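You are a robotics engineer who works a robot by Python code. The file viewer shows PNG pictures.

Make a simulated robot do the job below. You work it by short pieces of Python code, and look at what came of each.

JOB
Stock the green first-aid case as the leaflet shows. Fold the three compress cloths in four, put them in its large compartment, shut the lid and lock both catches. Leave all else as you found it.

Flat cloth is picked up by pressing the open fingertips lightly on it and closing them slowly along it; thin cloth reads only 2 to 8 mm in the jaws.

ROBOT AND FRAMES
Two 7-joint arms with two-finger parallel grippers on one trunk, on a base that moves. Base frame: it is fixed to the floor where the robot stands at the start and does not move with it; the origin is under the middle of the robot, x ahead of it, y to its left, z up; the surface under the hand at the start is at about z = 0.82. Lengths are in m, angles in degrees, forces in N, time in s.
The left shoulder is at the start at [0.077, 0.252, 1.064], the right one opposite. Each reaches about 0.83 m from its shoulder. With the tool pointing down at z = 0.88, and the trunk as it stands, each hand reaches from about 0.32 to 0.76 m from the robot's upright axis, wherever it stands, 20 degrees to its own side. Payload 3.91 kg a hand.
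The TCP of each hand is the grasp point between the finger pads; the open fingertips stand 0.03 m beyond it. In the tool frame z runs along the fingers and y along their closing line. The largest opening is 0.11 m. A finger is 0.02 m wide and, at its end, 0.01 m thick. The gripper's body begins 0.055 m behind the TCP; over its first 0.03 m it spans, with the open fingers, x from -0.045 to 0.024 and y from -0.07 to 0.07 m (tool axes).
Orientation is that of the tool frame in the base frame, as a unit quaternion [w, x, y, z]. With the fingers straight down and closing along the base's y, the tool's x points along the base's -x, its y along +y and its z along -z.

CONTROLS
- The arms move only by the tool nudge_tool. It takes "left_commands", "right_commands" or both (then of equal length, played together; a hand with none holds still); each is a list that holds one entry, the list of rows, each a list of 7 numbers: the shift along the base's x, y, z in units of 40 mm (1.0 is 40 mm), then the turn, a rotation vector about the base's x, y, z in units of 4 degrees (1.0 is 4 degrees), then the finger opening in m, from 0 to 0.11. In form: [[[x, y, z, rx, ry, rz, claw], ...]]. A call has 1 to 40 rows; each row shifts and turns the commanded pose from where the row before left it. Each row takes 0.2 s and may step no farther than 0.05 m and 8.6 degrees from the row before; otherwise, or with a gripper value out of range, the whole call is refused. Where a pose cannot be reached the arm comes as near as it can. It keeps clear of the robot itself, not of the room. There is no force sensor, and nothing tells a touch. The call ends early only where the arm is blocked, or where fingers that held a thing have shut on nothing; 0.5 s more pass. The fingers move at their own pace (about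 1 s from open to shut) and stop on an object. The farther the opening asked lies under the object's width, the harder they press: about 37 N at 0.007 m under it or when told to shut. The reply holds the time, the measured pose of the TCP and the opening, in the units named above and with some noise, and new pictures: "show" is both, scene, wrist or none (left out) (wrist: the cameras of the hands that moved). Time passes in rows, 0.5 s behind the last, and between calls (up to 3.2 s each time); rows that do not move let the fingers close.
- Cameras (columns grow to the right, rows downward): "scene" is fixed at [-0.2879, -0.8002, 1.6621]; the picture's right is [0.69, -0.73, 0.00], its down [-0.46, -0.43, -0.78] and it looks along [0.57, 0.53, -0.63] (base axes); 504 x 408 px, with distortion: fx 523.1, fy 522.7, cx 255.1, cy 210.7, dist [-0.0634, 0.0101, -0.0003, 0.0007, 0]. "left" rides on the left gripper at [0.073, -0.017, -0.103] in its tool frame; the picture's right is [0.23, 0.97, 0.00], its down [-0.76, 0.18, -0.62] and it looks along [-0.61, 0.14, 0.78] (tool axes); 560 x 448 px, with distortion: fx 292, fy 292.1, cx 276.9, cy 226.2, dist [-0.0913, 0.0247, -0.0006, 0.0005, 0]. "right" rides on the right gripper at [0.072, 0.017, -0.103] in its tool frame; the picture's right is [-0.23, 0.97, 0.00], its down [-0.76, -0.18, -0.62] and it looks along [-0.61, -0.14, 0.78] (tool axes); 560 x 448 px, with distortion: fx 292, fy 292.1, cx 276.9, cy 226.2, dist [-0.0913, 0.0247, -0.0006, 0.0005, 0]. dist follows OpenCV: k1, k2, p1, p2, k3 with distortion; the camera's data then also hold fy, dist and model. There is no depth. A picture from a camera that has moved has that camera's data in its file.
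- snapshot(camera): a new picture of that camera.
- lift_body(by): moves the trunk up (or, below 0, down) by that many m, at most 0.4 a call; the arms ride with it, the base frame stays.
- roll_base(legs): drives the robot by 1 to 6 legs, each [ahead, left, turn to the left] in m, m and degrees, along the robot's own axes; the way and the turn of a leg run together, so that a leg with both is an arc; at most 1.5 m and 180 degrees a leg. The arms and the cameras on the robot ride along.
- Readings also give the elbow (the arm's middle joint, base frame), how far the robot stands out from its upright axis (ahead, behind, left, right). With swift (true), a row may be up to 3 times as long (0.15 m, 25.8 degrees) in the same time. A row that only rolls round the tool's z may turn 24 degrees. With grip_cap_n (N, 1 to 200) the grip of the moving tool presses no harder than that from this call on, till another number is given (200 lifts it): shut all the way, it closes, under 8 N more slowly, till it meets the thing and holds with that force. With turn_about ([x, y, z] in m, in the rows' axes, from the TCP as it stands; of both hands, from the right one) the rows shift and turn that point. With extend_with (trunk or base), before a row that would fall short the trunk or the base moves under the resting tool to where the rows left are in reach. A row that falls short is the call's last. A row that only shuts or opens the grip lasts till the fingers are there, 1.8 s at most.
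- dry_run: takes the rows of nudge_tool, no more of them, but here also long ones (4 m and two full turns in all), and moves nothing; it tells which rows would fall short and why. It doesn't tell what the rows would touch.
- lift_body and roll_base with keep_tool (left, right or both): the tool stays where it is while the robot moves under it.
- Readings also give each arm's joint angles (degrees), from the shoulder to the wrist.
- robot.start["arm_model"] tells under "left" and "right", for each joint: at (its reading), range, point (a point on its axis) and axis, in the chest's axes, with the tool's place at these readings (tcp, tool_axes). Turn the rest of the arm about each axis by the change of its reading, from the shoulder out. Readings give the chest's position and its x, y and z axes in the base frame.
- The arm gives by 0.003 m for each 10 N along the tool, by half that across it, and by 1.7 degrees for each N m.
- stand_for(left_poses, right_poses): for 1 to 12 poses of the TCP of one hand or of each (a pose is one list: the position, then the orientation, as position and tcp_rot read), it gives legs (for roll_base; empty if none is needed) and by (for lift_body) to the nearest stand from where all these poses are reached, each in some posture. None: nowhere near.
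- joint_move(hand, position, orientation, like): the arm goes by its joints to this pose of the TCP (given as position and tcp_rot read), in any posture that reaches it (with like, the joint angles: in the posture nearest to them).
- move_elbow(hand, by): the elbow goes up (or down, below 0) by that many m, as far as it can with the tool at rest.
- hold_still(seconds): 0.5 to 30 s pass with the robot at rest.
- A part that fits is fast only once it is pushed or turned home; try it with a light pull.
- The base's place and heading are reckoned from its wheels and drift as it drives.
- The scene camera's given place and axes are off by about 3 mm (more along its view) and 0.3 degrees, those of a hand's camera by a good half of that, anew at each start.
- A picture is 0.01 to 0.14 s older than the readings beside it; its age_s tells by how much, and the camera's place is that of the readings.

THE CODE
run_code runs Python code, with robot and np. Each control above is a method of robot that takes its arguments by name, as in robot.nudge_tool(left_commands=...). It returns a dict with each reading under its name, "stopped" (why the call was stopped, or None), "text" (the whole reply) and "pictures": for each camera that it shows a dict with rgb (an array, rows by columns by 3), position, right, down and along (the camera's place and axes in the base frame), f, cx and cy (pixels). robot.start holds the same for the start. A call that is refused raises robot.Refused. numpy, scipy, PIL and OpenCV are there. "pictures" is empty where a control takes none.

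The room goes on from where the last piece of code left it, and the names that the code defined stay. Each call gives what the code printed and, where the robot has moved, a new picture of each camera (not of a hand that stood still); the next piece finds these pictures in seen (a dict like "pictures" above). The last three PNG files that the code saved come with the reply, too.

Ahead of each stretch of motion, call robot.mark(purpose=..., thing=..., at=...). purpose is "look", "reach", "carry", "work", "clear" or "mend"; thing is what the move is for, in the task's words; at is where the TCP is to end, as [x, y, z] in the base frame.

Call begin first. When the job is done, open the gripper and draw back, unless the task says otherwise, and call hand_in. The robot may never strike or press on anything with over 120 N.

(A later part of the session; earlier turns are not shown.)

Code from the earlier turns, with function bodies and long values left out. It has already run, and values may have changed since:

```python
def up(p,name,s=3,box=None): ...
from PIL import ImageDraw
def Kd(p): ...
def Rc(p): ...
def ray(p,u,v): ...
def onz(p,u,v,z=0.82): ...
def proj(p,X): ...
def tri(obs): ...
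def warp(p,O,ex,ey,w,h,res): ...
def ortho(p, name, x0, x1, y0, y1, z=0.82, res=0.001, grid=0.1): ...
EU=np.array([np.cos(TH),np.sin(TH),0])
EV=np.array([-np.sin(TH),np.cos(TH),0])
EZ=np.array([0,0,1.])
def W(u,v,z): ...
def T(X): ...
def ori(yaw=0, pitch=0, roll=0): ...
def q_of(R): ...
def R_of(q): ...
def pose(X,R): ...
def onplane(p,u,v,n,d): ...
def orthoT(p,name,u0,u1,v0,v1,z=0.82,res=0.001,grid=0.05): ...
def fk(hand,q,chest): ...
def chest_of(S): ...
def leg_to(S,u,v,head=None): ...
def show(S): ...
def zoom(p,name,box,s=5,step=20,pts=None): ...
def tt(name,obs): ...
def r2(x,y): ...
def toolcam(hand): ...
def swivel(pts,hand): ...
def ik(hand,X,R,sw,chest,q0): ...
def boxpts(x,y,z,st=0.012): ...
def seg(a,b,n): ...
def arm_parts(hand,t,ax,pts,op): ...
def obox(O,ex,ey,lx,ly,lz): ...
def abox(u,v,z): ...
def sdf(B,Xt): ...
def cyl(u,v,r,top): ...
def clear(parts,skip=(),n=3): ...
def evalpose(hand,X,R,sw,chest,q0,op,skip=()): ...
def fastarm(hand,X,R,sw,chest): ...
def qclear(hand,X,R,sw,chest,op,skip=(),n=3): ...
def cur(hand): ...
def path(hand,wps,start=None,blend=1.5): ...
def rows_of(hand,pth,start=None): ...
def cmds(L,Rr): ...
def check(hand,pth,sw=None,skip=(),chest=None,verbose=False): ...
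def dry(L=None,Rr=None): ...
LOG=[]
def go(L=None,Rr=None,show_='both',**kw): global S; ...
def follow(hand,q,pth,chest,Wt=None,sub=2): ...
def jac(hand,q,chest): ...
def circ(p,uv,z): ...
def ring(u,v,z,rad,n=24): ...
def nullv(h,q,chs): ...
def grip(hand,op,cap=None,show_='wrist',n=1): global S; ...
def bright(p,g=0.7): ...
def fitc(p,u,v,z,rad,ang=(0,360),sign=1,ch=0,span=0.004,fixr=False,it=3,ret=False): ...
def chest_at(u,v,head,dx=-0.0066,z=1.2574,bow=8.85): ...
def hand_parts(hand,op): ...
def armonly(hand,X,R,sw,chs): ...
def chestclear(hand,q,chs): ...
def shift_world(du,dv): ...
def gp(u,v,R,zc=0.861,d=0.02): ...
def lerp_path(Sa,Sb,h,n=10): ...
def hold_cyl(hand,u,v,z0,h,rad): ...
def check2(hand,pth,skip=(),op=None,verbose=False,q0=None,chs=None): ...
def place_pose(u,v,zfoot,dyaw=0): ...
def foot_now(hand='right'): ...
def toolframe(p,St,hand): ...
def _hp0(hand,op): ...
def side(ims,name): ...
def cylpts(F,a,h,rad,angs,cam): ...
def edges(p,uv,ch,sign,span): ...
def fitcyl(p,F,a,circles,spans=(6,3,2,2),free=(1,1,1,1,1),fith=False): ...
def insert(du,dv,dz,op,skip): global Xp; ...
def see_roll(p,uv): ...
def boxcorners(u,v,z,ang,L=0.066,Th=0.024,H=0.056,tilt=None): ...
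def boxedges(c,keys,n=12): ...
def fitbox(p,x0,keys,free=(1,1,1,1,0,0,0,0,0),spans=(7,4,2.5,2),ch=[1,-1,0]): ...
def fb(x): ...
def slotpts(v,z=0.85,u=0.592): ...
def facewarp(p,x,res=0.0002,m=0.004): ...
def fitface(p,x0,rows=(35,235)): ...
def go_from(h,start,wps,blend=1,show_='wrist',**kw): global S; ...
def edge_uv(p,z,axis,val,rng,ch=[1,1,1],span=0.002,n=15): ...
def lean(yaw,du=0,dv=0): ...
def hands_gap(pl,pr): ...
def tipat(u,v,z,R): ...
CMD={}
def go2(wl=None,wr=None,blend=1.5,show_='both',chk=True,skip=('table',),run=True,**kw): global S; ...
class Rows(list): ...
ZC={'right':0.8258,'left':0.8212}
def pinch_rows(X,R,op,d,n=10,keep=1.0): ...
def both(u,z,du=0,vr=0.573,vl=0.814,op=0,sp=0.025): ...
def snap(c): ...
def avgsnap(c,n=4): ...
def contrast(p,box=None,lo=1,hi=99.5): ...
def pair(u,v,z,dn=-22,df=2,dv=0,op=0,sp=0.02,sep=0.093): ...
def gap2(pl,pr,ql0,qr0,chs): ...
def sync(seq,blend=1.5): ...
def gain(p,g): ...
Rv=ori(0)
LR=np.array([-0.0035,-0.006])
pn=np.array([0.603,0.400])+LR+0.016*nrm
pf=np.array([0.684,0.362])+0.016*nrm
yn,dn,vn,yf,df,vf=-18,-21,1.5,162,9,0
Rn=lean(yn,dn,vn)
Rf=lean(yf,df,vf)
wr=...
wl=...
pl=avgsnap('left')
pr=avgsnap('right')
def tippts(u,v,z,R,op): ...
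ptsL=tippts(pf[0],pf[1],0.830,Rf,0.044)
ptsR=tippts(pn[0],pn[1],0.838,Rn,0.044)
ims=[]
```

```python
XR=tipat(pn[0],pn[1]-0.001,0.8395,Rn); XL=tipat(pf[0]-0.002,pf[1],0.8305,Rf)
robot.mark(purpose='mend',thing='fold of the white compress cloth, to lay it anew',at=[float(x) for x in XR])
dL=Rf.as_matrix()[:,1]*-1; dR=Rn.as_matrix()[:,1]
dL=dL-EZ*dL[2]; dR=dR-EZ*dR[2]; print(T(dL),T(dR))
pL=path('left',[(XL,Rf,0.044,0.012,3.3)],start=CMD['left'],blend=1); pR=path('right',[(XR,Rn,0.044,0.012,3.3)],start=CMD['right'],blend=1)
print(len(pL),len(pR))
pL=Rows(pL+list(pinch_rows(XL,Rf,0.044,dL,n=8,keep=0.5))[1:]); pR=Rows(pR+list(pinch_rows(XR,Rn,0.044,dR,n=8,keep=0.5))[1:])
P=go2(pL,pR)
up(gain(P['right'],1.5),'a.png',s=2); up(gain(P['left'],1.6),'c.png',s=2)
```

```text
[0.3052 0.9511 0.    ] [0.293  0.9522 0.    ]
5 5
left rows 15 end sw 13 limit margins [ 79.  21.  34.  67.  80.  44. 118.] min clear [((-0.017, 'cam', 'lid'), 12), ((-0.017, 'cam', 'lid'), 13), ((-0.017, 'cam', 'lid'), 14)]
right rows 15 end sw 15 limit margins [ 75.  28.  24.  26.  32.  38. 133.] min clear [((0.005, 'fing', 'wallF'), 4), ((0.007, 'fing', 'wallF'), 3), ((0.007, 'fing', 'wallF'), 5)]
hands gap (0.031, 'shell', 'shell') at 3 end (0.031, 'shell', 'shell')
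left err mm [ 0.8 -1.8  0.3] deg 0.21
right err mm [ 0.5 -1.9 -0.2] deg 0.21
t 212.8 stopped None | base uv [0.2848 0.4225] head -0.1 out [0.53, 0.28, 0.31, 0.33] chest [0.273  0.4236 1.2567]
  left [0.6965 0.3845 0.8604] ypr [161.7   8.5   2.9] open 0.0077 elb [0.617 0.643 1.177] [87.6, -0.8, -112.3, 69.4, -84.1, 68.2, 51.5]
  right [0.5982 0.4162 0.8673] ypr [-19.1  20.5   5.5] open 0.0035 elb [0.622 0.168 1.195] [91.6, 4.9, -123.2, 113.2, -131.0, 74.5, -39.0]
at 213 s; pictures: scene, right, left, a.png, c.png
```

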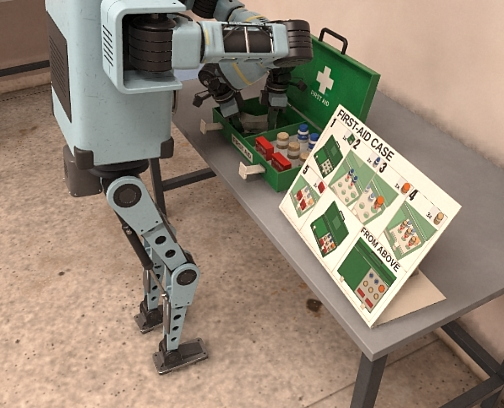

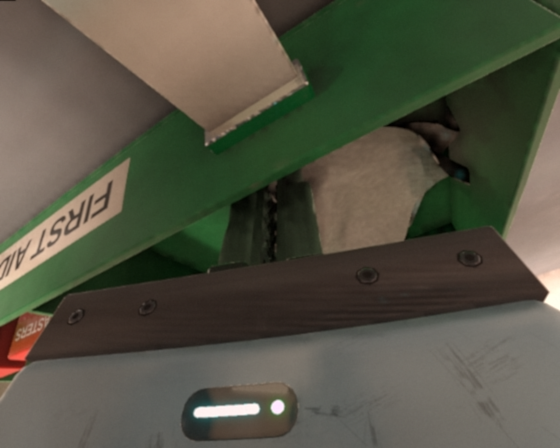

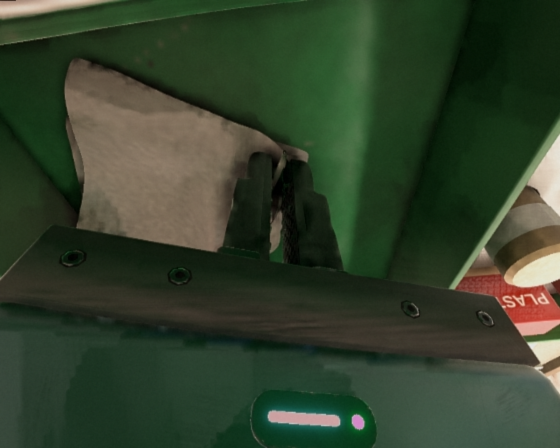

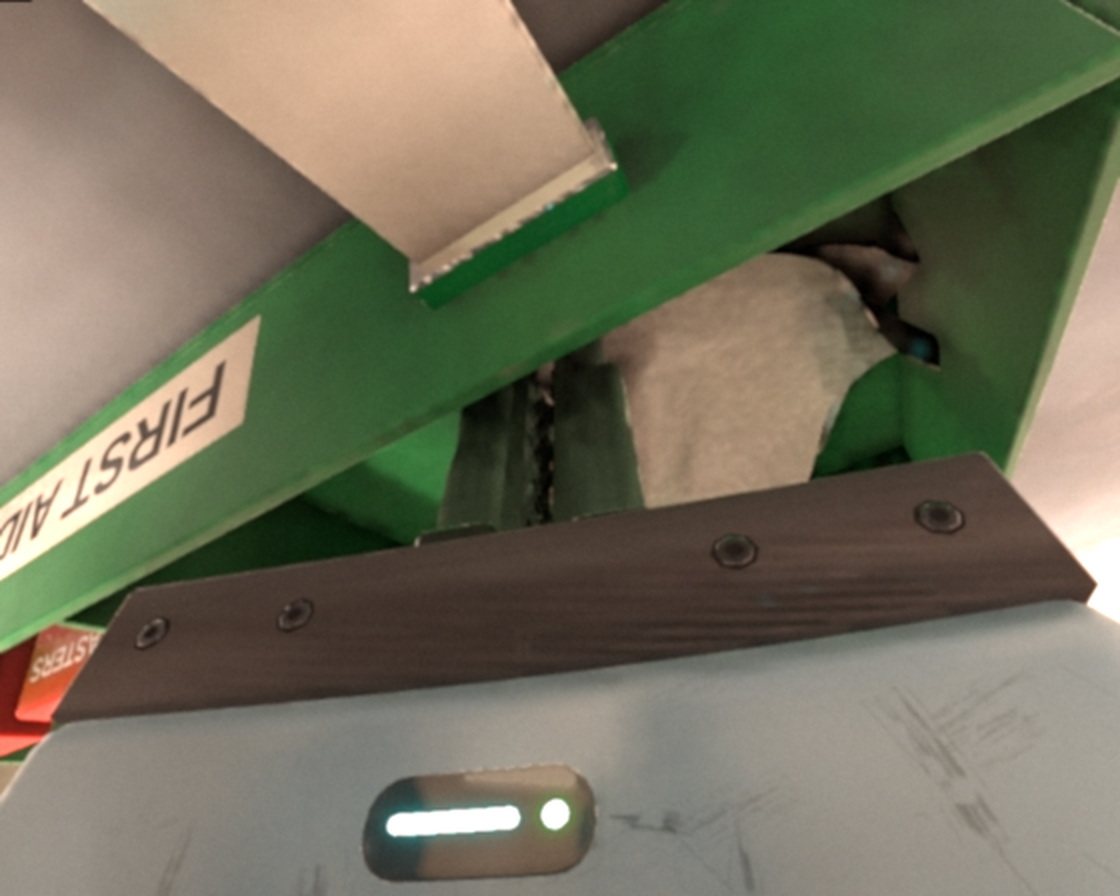

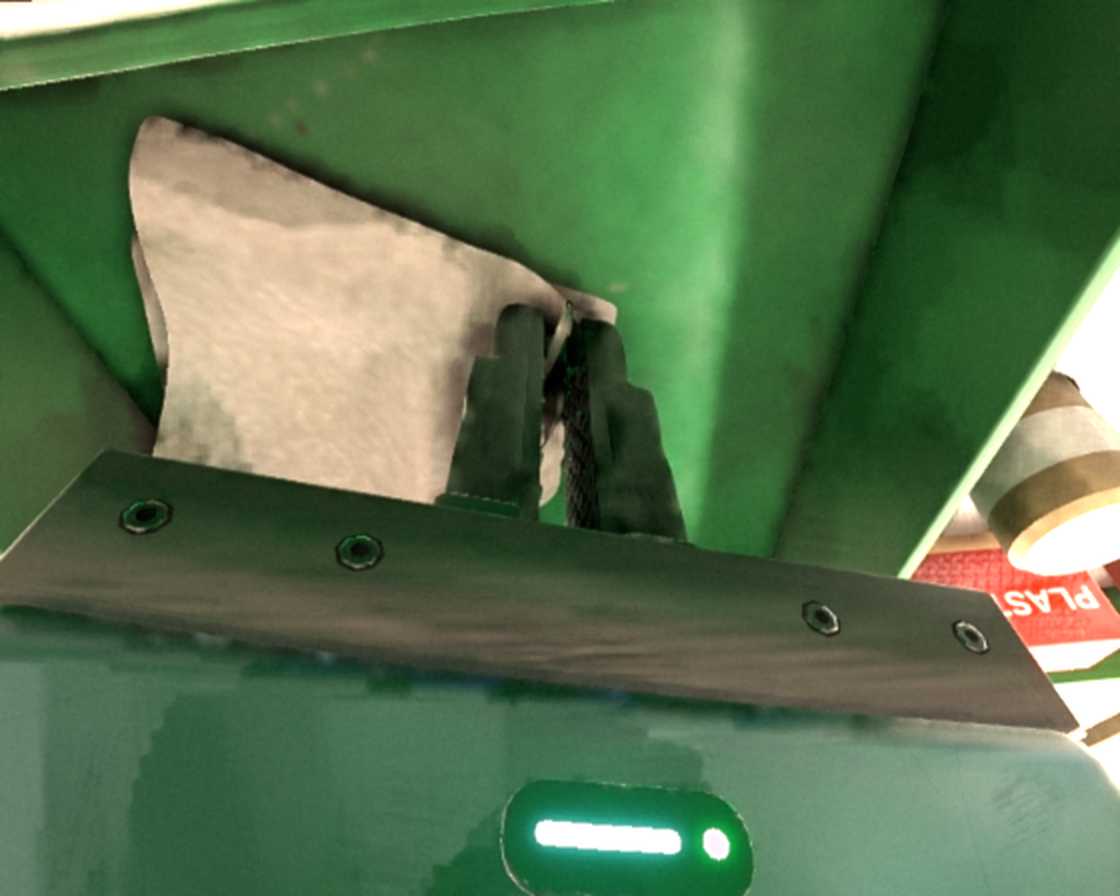

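```python
tl=T(CMD['left'][0]+0.03*CMD['left'][1].as_matrix()[:,2]); tr=T(CMD['right'][0]+0.03*CMD['right'][1].as_matrix()[:,2]); print(tl,tr,np.linalg.norm((tl-tr-np.r_[-LR,0])[:2]))
sep=0.089
a1=(tipat(tl[0]-0.002,tl[1]+0.012,tl[2]+0.05,lean(166,5,0)),lean(166,5,0),0,0.015); b1=(tipat(tr[0]-0.002,tr[1]+0.004,tr[2]+0.05,lean(-14,-22,1)),lean(-14,-22,1),0,0.015)
def pair2(u,v,z,dn=-22,df=2,dv=0,op=0,sp=0.02,sep=0.089):
    Rn=lean(0,dn,dv); Rf=lean(180,df,dv)
    return (tipat(u+sep/2-LR[0]/2,v-LR[1]/2,z+ZC['left'],Rf),Rf,op,sp),(tipat(u-sep/2+LR[0]/2,v+LR[1]/2,z+ZC['right'],Rn),Rn,op,sp)
wl,wr=sync([(a1,b1),pair2(0.652,0.44,0.15,sp=0.018),pair2(0.652,0.47,0.20,sp=0.02)])
robot.mark(purpose='mend',thing='white compress cloth, lifted to lay it anew',at=[float(x) for x in wr[-1][0]])
P=go2(wl,wr)
up(gain(P['right'],1.2),'a.png',s=2); up(gain(P['left'],1.3),'c.png',s=2); zoom(P['scene'],'b.png',(180,20,320,150),s=7,step=10)
```

```text
[0.691  0.3863 0.8305] [0.6084 0.4174 0.8395] 0.08735072349232337
left rows 14 end sw 16 limit margins [60. 23. 35. 45. 78. 38. 94.] min clear [((-0.014, 'cam', 'lid'), 0), ((-0.008, 'cam', 'lid'), 1), ((-0.001, 'cam', 'lid'), 2)]
right rows 14 end sw 19 limit margins [ 57.  25.  24.  21.  34.  34. 112.] min clear [((0.016, 'fing', 'wallF'), 0), ((0.02, 'fing', 'wallF'), 1), ((0.025, 'fing', 'wallF'), 2)]
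hands gap (0.029, 'shell', 'shell') at 2 end (0.041, 'body', 'body')
left err mm [ 1.1 -1.6  0. ] deg 0.11
right err mm [ 0.3 -0.9 -0.1] deg 0.39
t 216.0 stopped None | base uv [0.2848 0.4225] head -0.1 out [0.52, 0.28, 0.4, 0.31] chest [0.2733 0.4237 1.2566]
  left [0.7004 0.4714 1.0512] ypr [180.    2.    0.1] open 0.0077 elb [0.613 0.757 1.309] [110.4, 19.1, -106.2, 99.1, -79.0, 76.7, 76.8]
  right [0.5948 0.4661 1.0535] ypr [-0.2 21.9 -0.2] open 0.0035 elb [0.619 0.188 1.324] [112.5, 2.0, -104.2, 119.4, -104.4, 81.8, -60.5]
at 216 s; pictures: scene, right, left, a.png, c.png, b.png
```

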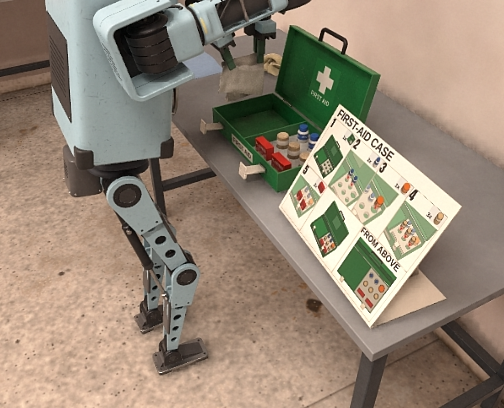

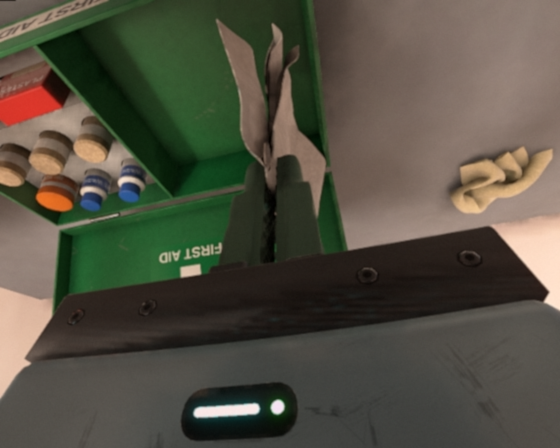

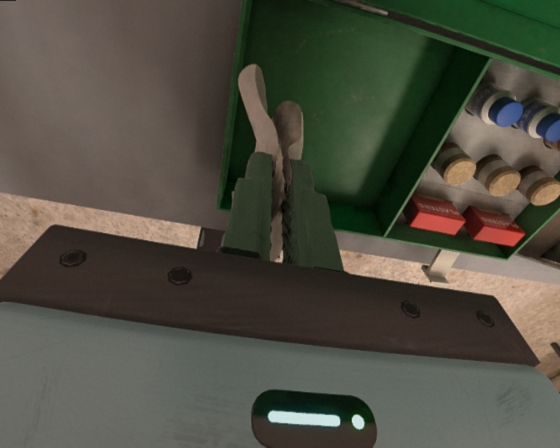

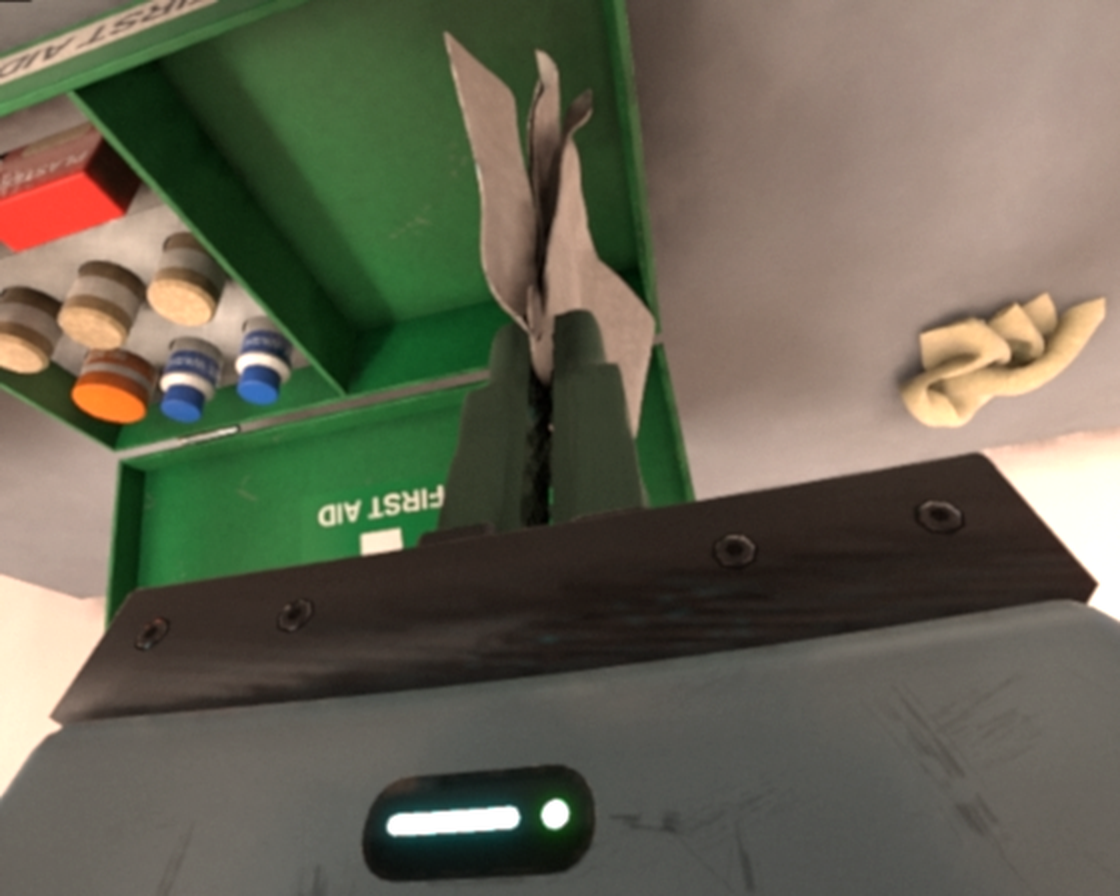

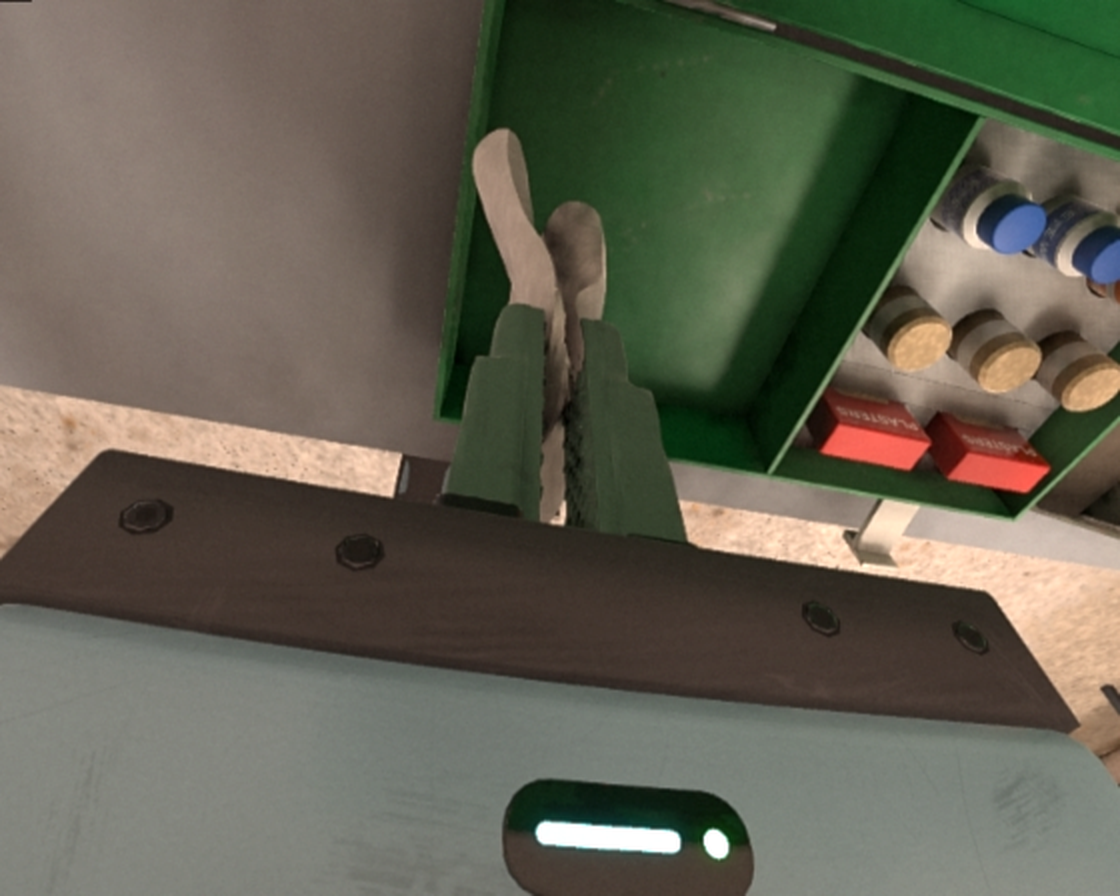

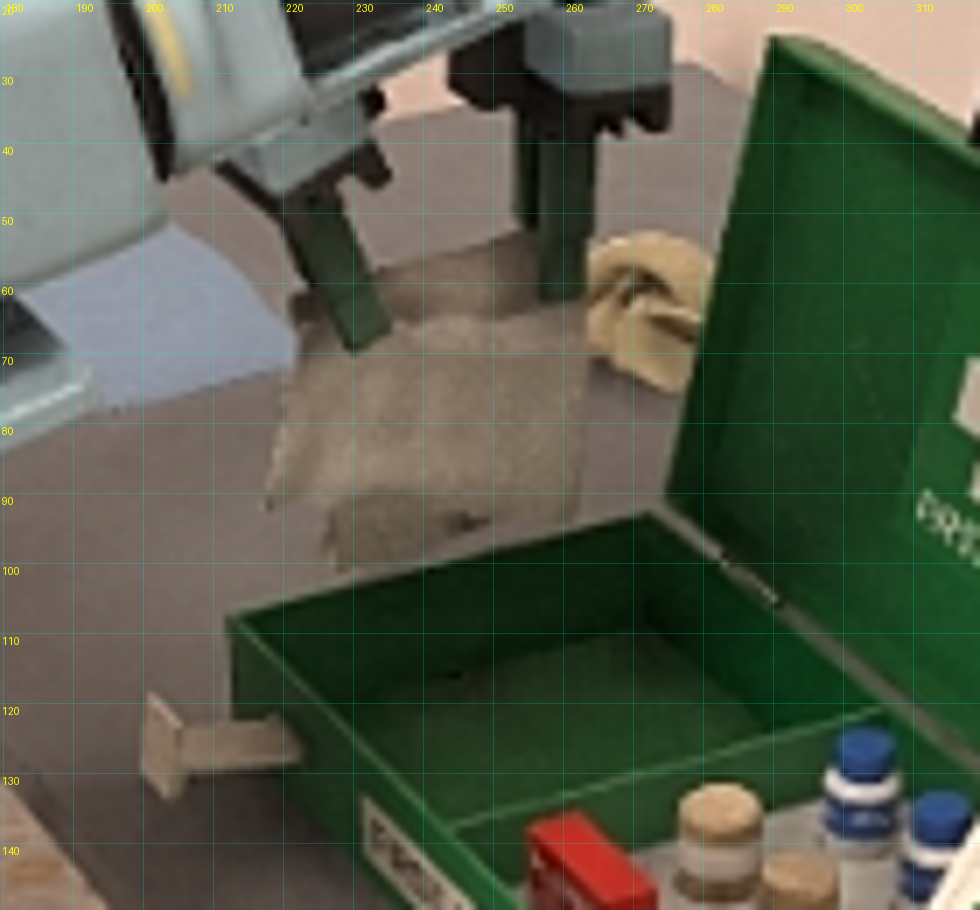

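```python
pl=avgsnap('left'); pr=avgsnap('right'); ps=avgsnap('scene',8)
zoom(gain(ps,1.3),'b.png',(205,45,275,110),s=14,step=5)
zoom(gain(pr,1.3),'a.png',(200,0,340,200),s=5,step=10)
tt('outer R',[(ps,216.5,92),(pr,218,18)]); tt('inner',[(ps,226,101),(pr,272,25)]); tt('far R',[(ps,260.5,93),(pl,288,103)])
```

```text
outer R [0.5496 0.4539 0.9665] [0.0001, 0.0001]
inner [0.5862 0.4761 0.9163] [0.0033, 0.0033]
far R [0.7063 0.4658 0.921 ] [0.0018, 0.0018]
at 217 s; pictures: b.png, a.png
```

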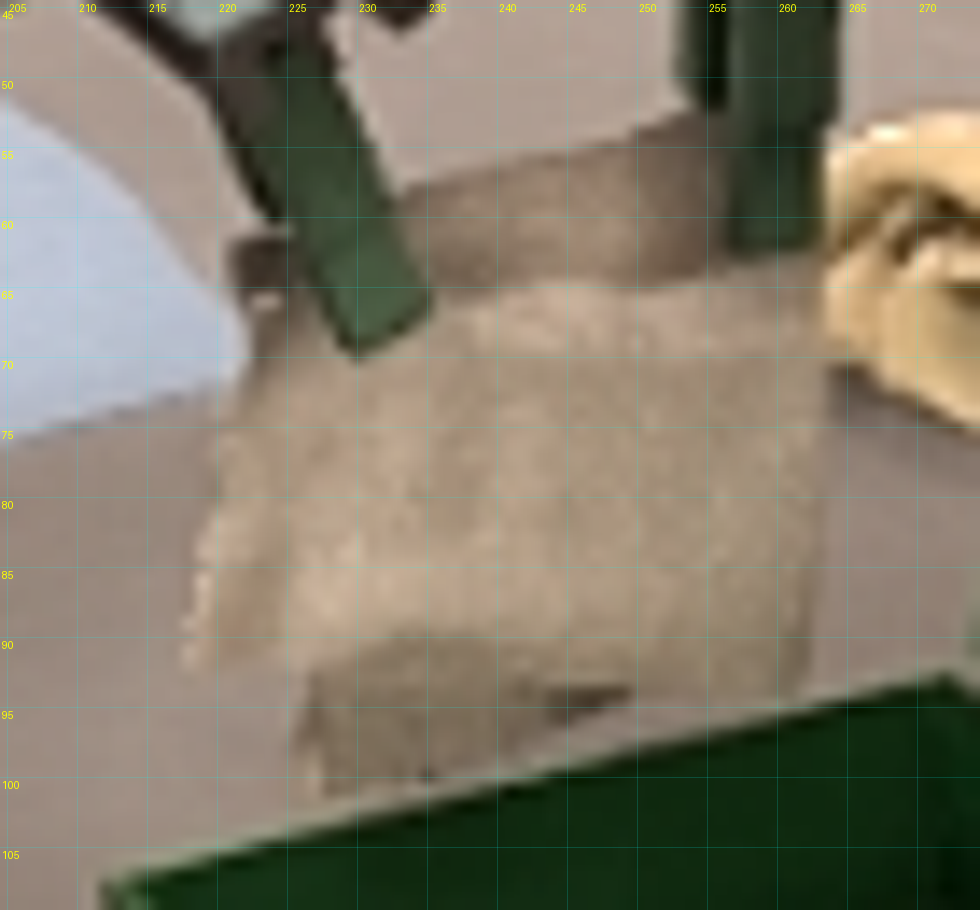

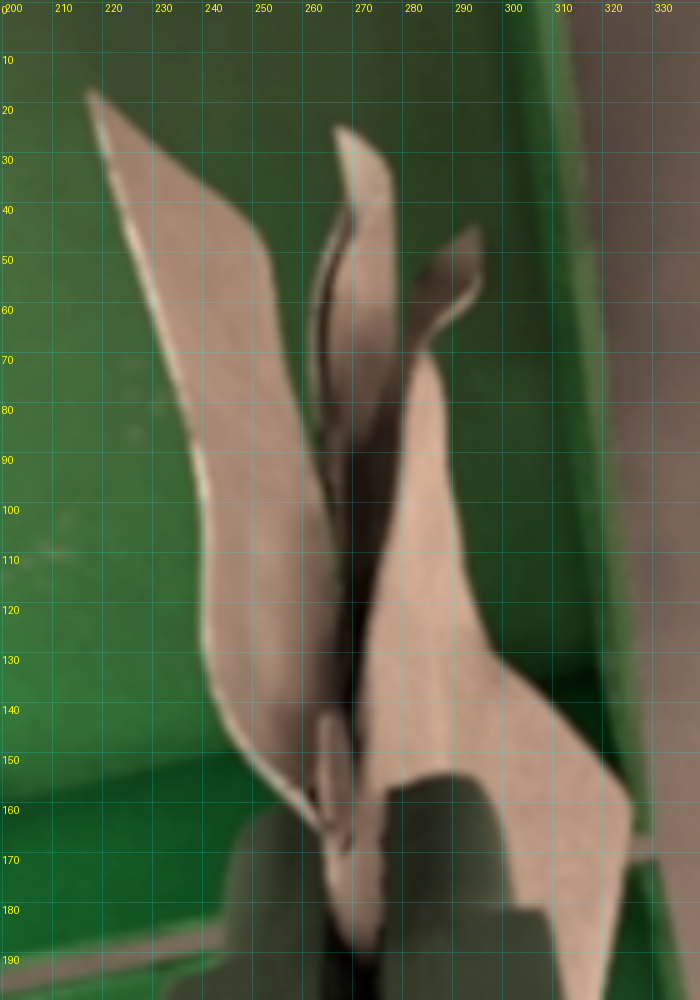

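```python
for i,s in enumerate(LOG[-12:]): print(len(LOG)-12+i,round(s['time'],1) if 'time' in s else [k for k in s][:5],list(s['pictures']))
s=[x for x in LOG if abs(x.get('time',0)-182.3)<0.2]
print(len(s))
if s:
    q=s[0]['pictures']; print(q.keys())
```

```text
69 177.2 ['scene', 'right', 'left']
70 178.7 ['scene', 'right', 'left']
71 180.1 ['scene', 'right', 'left']
72 182.3 ['scene', 'right', 'left']
73 193.1 ['scene', 'right', 'left']
74 196.8 ['scene', 'right', 'left']
75 198.9 ['scene', 'right', 'left']
76 199.7 []
77 201.9 ['scene', 'right']
78 204.9 ['scene', 'right', 'left']
79 212.8 ['scene', 'right', 'left']
80 216.0 ['scene', 'right', 'left']
1
dict_keys(['scene', 'right', 'left'])
at 217 s; pictures: none, as the robot has not moved
```

```python
q=LOG[72]['pictures']
zoom(gain(q['scene'],1.3),'b.png',(155,25,225,90),s=14,step=5)
tt('outer R',[(q['scene'],167,78.6),(q['right'],235,24)]); tt('inner R',[(q['scene'],176.5,83.5),(q['right'],259.5,47)]); tt('far R',[(q['scene'],207.5,74.5),(q['left'],289,79)])
for nm,px in(('inner L',(286.5,57)),('outer L',(313.5,72.5))):
    print(nm,[T(onz(q['right'],*px,z)).round(3) for z in(0.90,0.915,0.93)])
print('now outer L',[T(onz(pr,295,45,z)).round(3) for z in(0.90,0.915,0.93)])
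```

```text
outer R [0.4756 0.6844 0.9315] [0.0012, 0.0012]
inner R [0.5088 0.6928 0.9028] [0.0017, 0.0017]
far R [0.6238 0.691  0.9115] [0.0011, 0.0011]
inner L [array([0.522, 0.711, 0.9  ]), array([0.513, 0.711, 0.915]), array([0.505, 0.711, 0.93 ])]
outer L [array([0.541, 0.731, 0.9  ]), array([0.531, 0.73 , 0.915]), array([0.521, 0.728, 0.93 ])]
now outer L [array([0.608, 0.49 , 0.9  ]), array([0.6  , 0.489, 0.915]), array([0.592, 0.489, 0.93 ])]
at 217 s; pictures: b.png
```

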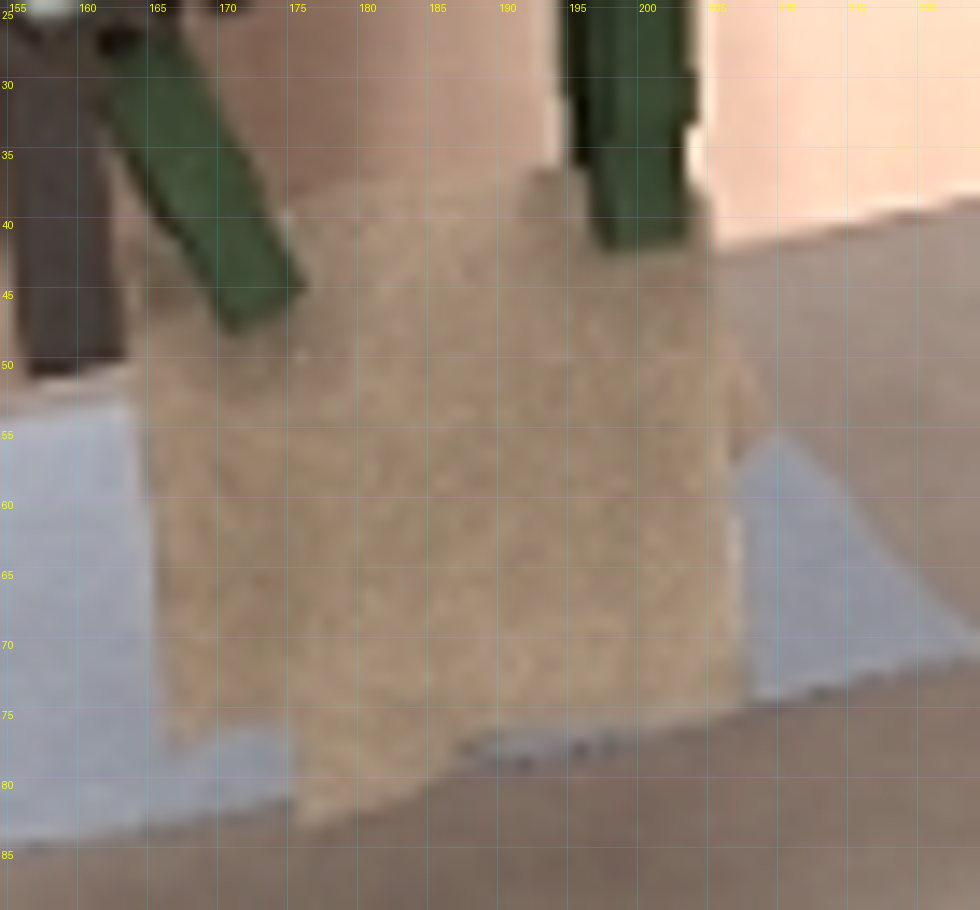

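```python
uc=0.663; kw=dict(dn=-24,df=-1)
seq=[pair2(0.658,0.535,0.185,sp=0.022,**kw),pair2(uc,0.545,0.125,sp=0.02,**kw),pair2(uc,0.515,0.092,sp=0.016,**kw),pair2(uc,0.46,0.082,sp=0.016,dv=-3,**kw),pair2(uc,0.41,0.052,dv=-8,sp=0.014,**kw),pair2(uc,0.366,0.021,dv=-13,sp=0.012,**kw)]
wl,wr=sync(seq)
go2(wl,wr,run=False)
pL=path('left',wl,start=CMD['left']); _=check2('left',pL,skip=('table',),verbose=True)
```

```text
left rows 24 end sw 17 limit margins [59. 11. 30. 38. 71. 39. 91.] min clear [((-0.005, 'cam', 'lid'), 23), ((-0.004, 'cam', 'lid'), 22), ((-0.003, 'cam', 'lid'), 21)]
right rows 24 end sw 23 limit margins [ 58.  11.  15.  19.  11.  33. 111.] min clear [((0.019, 'body', 'wallF'), 23), ((0.022, 'body', 'wallF'), 22), ((0.028, 'fing', 'wallF'), 21)]
hands gap (0.037, 'body', 'body') at 20 end (0.037, 'body', 'body')
every row is in reach
0 [0.7  0.48 1.05] sw 16 [ 111.   21. -107.  100.  -80.   76.   77.] (0.058, 'cam', 'lid') None
1 [0.701 0.499 1.045] sw 16 [ 111.   24. -107.  103.  -81.   76.   76.] (0.056, 'cam', 'lid') None
2 [0.702 0.519 1.041] sw 17 [ 111.   27. -109.  105.  -83.   75.   76.] (0.056, 'cam', 'lid') None
3 [0.704 0.535 1.033] sw 17 [ 110.   29. -110.  106.  -85.   74.   75.] (0.057, 'cam', 'lid') None
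4 [0.705 0.541 1.016] sw 17 [ 109.   30. -111.  106.  -87.   72.   75.] (0.053, 'cam', 'lid') None
5 [0.707 0.544 0.998] sw 17 [ 107.   30. -112.  106.  -89.   71.   74.] (0.048, 'cam', 'lid') None
6 [0.708 0.546 0.98 ] sw 17 [ 106.   29. -113.  105.  -90.   69.   74.] (0.046, 'cam', 'lid') None
7 [0.709 0.539 0.967] sw 18 [ 104.   28. -113.  103.  -91.   68.   75.] (0.039, 'cam', 'lid') None
8 [0.709 0.529 0.956] sw 18 [ 103.   26. -114.  102.  -92.   68.   76.] (0.029, 'cam', 'lid') None
9 [0.709 0.518 0.946] sw 18 [ 102.   24. -114.  100.  -93.   67.   77.] (0.018, 'cam', 'lid') None
10 [0.709 0.504 0.941] sw 18 [ 101.   21. -114.   99.  -93.   67.   78.] (0.012, 'cam', 'lid') None
11 [0.709 0.489 0.938] sw 18 [ 100.   18. -114.   97.  -93.   68.   79.] (0.011, 'cam', 'lid') None
12 [0.709 0.474 0.935] sw 18 [ 100.   15. -114.   94.  -92.   69.   80.] (0.011, 'cam', 'lid') None
13 [0.709 0.46  0.932] sw 18 [  99.   13. -114.   92.  -92.   70.   80.] (0.01, 'cam', 'lid') None
14 [0.709 0.448 0.925] sw 18 [  99.   10. -114.   89.  -92.   70.   80.] (0.008, 'cam', 'lid') None
15 [0.709 0.436 0.919] sw 18 [  98.    7. -114.   87.  -92.   71.   81.] (0.007, 'cam', 'lid') None
16 [0.709 0.425 0.912] sw 18 [  97.    4. -114.   84.  -92.   72.   81.] (0.005, 'cam', 'lid') None
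17 [0.709 0.413 0.905] sw 18 [  96.    2. -115.   81.  -92.   72.   81.] (0.004, 'cam', 'lid') None
18 [0.709 0.403 0.899] sw 18 [  95.   -1. -115.   77.  -91.   73.   80.] (0.002, 'cam', 'lid') None
19 [0.709 0.393 0.892] sw 18 [  94.   -3. -115.   74.  -91.   74.   80.] (0.0, 'cam', 'lid') None
20 [0.709 0.384 0.886] sw 18 [  93.   -6. -116.   71.  -91.   75.   79.] (-0.001, 'cam', 'lid') None
21 [0.709 0.374 0.88 ] sw 18 [  91.   -9. -116.   67.  -91.   75.   78.] (-0.003, 'cam', 'lid') None
22 [0.709 0.366 0.874] sw 18 [  90.  -11. -116.   64.  -91.   76.   77.] (-0.004, 'cam', 'lid') None
23 [0.709 0.362 0.871] sw 17 [  90.  -12. -117.   62.  -91.   76.   77.] (-0.005, 'cam', 'lid') None
left rows 24 end sw 17 limit margins [59. 11. 30. 38. 71. 39. 91.] min clear [((-0.005, 'cam', 'lid'), 23), ((-0.004, 'cam', 'lid'), 22), ((-0.003, 'cam', 'lid'), 21)]
at 217 s; pictures: scene
```

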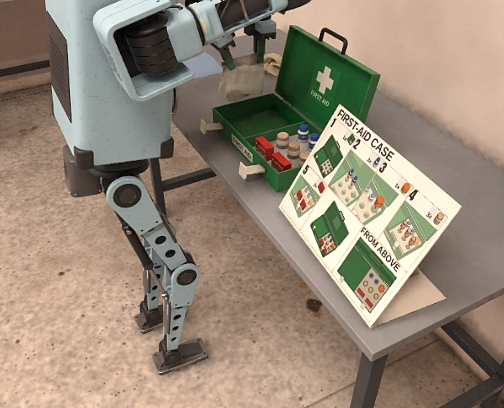

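```python
seq=[pair2(0.654,0.535,0.185,sp=0.022,**kw),pair2(0.655,0.545,0.128,sp=0.02,**kw),pair2(0.656,0.515,0.094,sp=0.016,**kw),pair2(0.659,0.46,0.082,sp=0.016,dv=-3,**kw),pair2(0.662,0.425,0.062,dv=-7,sp=0.014,**kw)]
wl,wr=sync(seq)
robot.mark(purpose='carry',thing='white compress cloth into the large compartment',at=[float(x) for x in pair2(uc,0.366,0.021,dv=-13,**kw)[1][0]])
P=go2(wl,wr)
up(gain(P['right'],1.2),'a.png',s=2); up(gain(P['left'],1.3),'c.png',s=2); zoom(gain(P['scene'],1.3),'b.png',(190,50,320,160),s=7,step=10)
```

```text
left rows 18 end sw 18 limit margins [59. 27. 33. 37. 71. 39. 91.] min clear [((0.006, 'cam', 'lid'), 17), ((0.007, 'cam', 'lid'), 16), ((0.009, 'cam', 'lid'), 15)]
right rows 18 end sw 22 limit margins [ 58.  11.  22.  22.  30.  33. 112.] min clear [((0.03, 'fing', 'wallL'), 11), ((0.032, 'fing', 'wallL'), 10), ((0.035, 'fing', 'wallL'), 12)]
hands gap (0.038, 'body', 'body') at 17 end (0.038, 'body', 'body')
left err mm [ 0.5 -2.   0.4] deg 0.16
right err mm [ 0.6 -1.9 -0.8] deg 0.46
t 221.3 stopped None | base uv [0.2848 0.4225] head -0.1 out [0.52, 0.28, 0.32, 0.35] chest [0.2728 0.4237 1.2572]
  left [0.7082 0.4223 0.9134] ypr [-179.9   -1.    -7. ] open 0.0029 elb [0.626 0.671 1.227] [96.2, 3.9, -113.7, 83.1, -92.2, 72.8, 80.8]
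  right [0.6042 0.4166 0.9142] ypr [-1.4 24.3  7.1] open 0.0035 elb [0.625 0.151 1.248] [100.7, 7.5, -125.0, 121.8, -134.8, 68.2, -49.8]
at 221 s; pictures: scene, right, left, a.png, c.png, b.png
```

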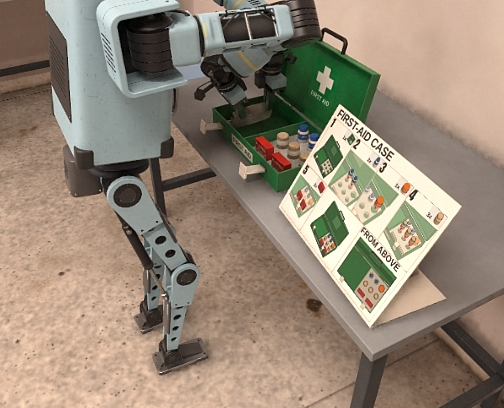

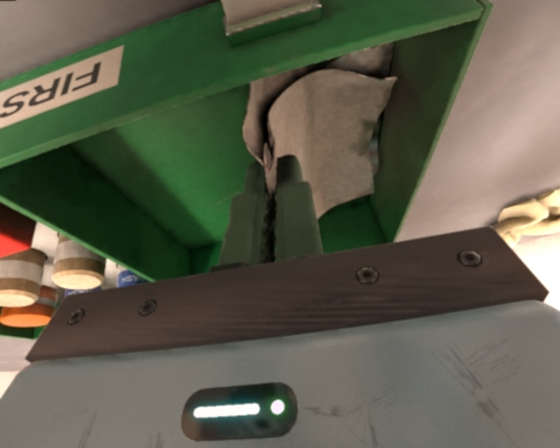

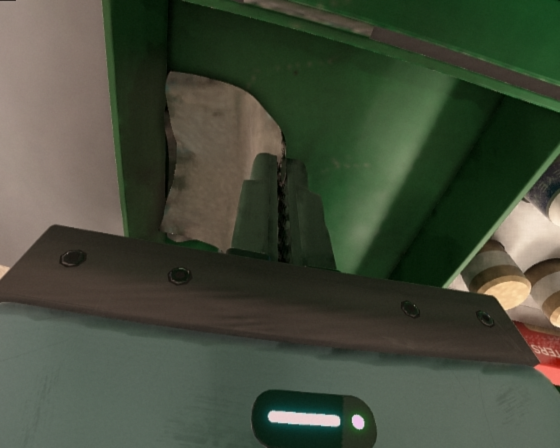

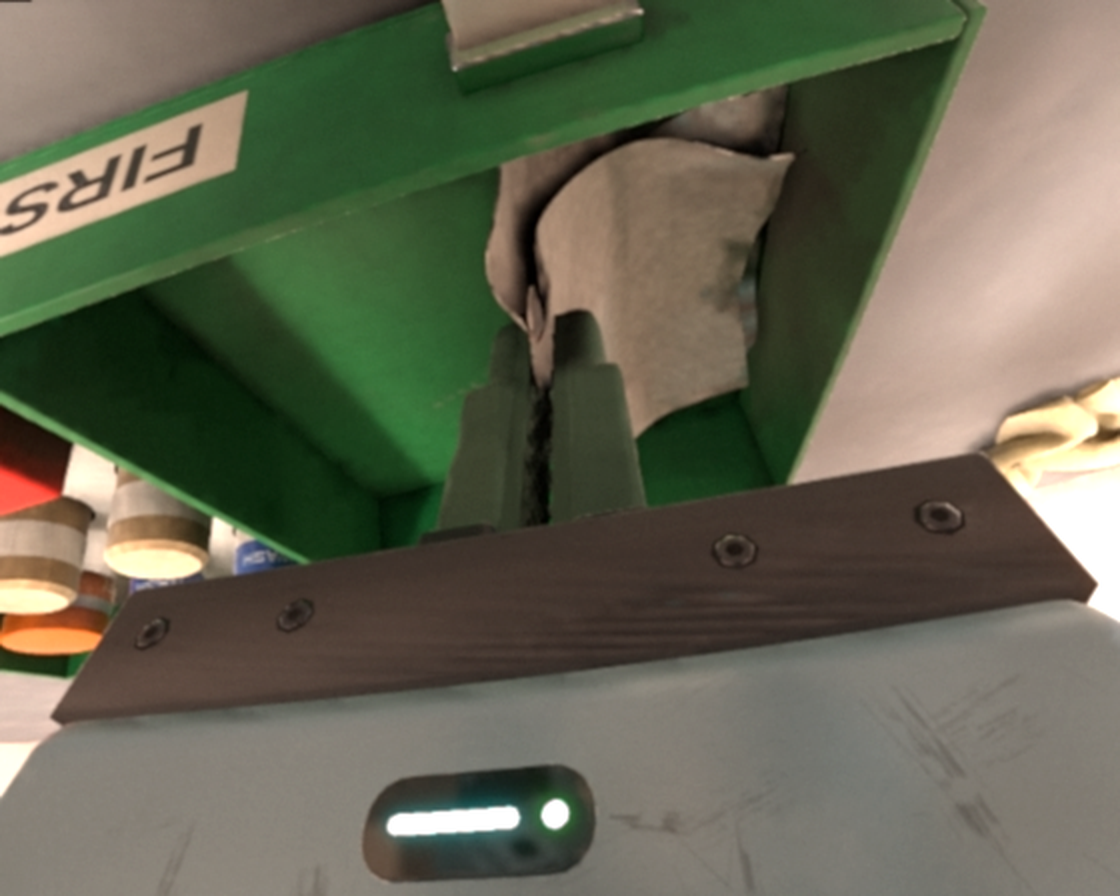

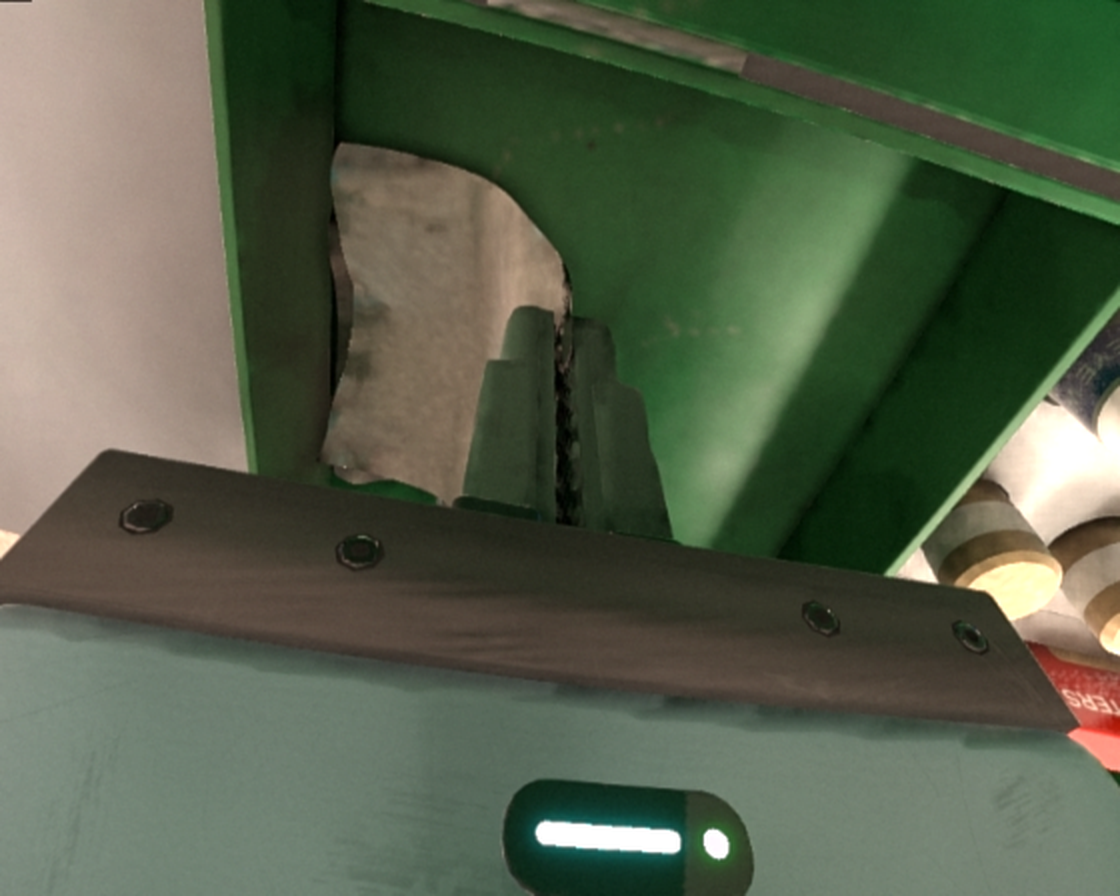

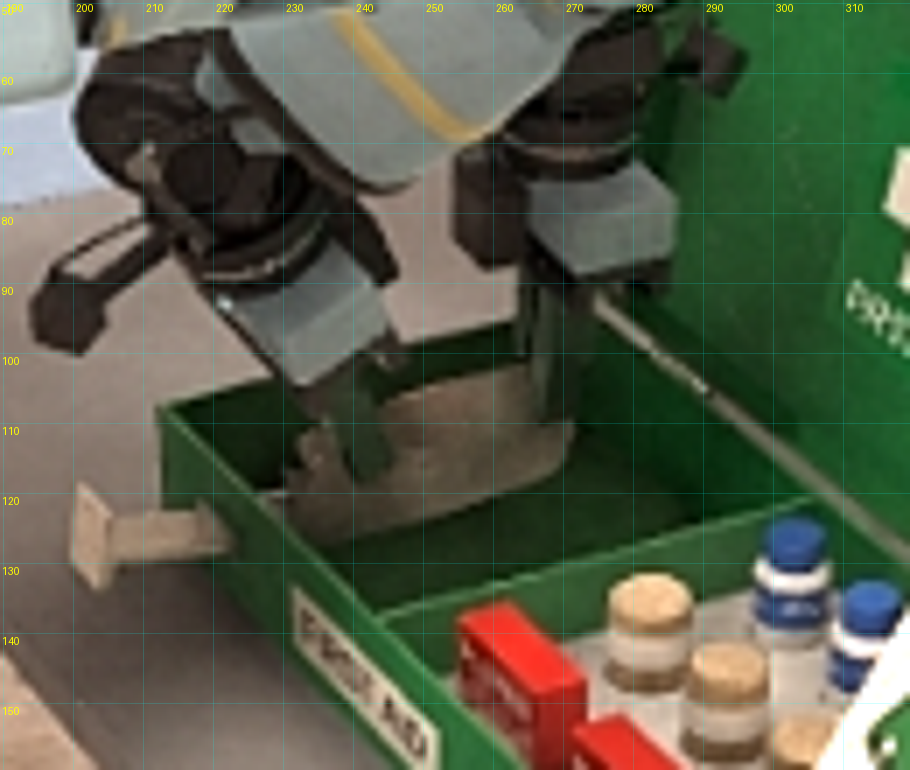

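```python
seq=[pair2(uc,0.395,0.04,dv=-10,sp=0.013,**kw),pair2(uc,0.370,0.021,dv=-13,sp=0.012,**kw)]
wl,wr=sync(seq)
P=go2(wl,wr,blend=1)
up(gain(P['right'],1.2),'a.png',s=2); up(gain(P['left'],1.3),'c.png',s=2)
```

```text
left rows 7 end sw 17 limit margins [74. 12. 31. 61. 72. 38. 91.] min clear [((-0.005, 'cam', 'lid'), 6), ((-0.004, 'cam', 'lid'), 5), ((-0.002, 'cam', 'lid'), 4)]
right rows 7 end sw 23 limit margins [ 70.  32.  15.  19.  12.  48. 122.] min clear [((0.019, 'body', 'wallF'), 6), ((0.023, 'body', 'wallF'), 5), ((0.029, 'fing', 'wallF'), 4)]
hands gap (0.036, 'shell', 'shell') at 6 end (0.036, 'shell', 'shell')
left err mm [ 0.5 -0.9  0.6] deg 0.4
right err mm [-0.  -1.  -0.1] deg 0.51
t 223.2 stopped None | base uv [0.2848 0.4225] head -0.1 out [0.52, 0.28, 0.32, 0.43] chest [0.2729 0.4239 1.2571]
  left [0.7092 0.3654 0.872 ] ypr [-180.    -1.3  -12.8] open 0.0029 elb [0.608 0.584 1.192] [90.1, -11.3, -116.9, 63.1, -90.8, 75.8, 77.4]
  right [0.6046 0.3594 0.8734] ypr [-3.2 24.2 13.7] open 0.0035 elb [0.604 0.066 1.202] [92.7, 22.4, -128.5, 125.2, -152.3, 62.9, -52.3]
at 223 s; pictures: scene, right, left, a.png, c.png
```

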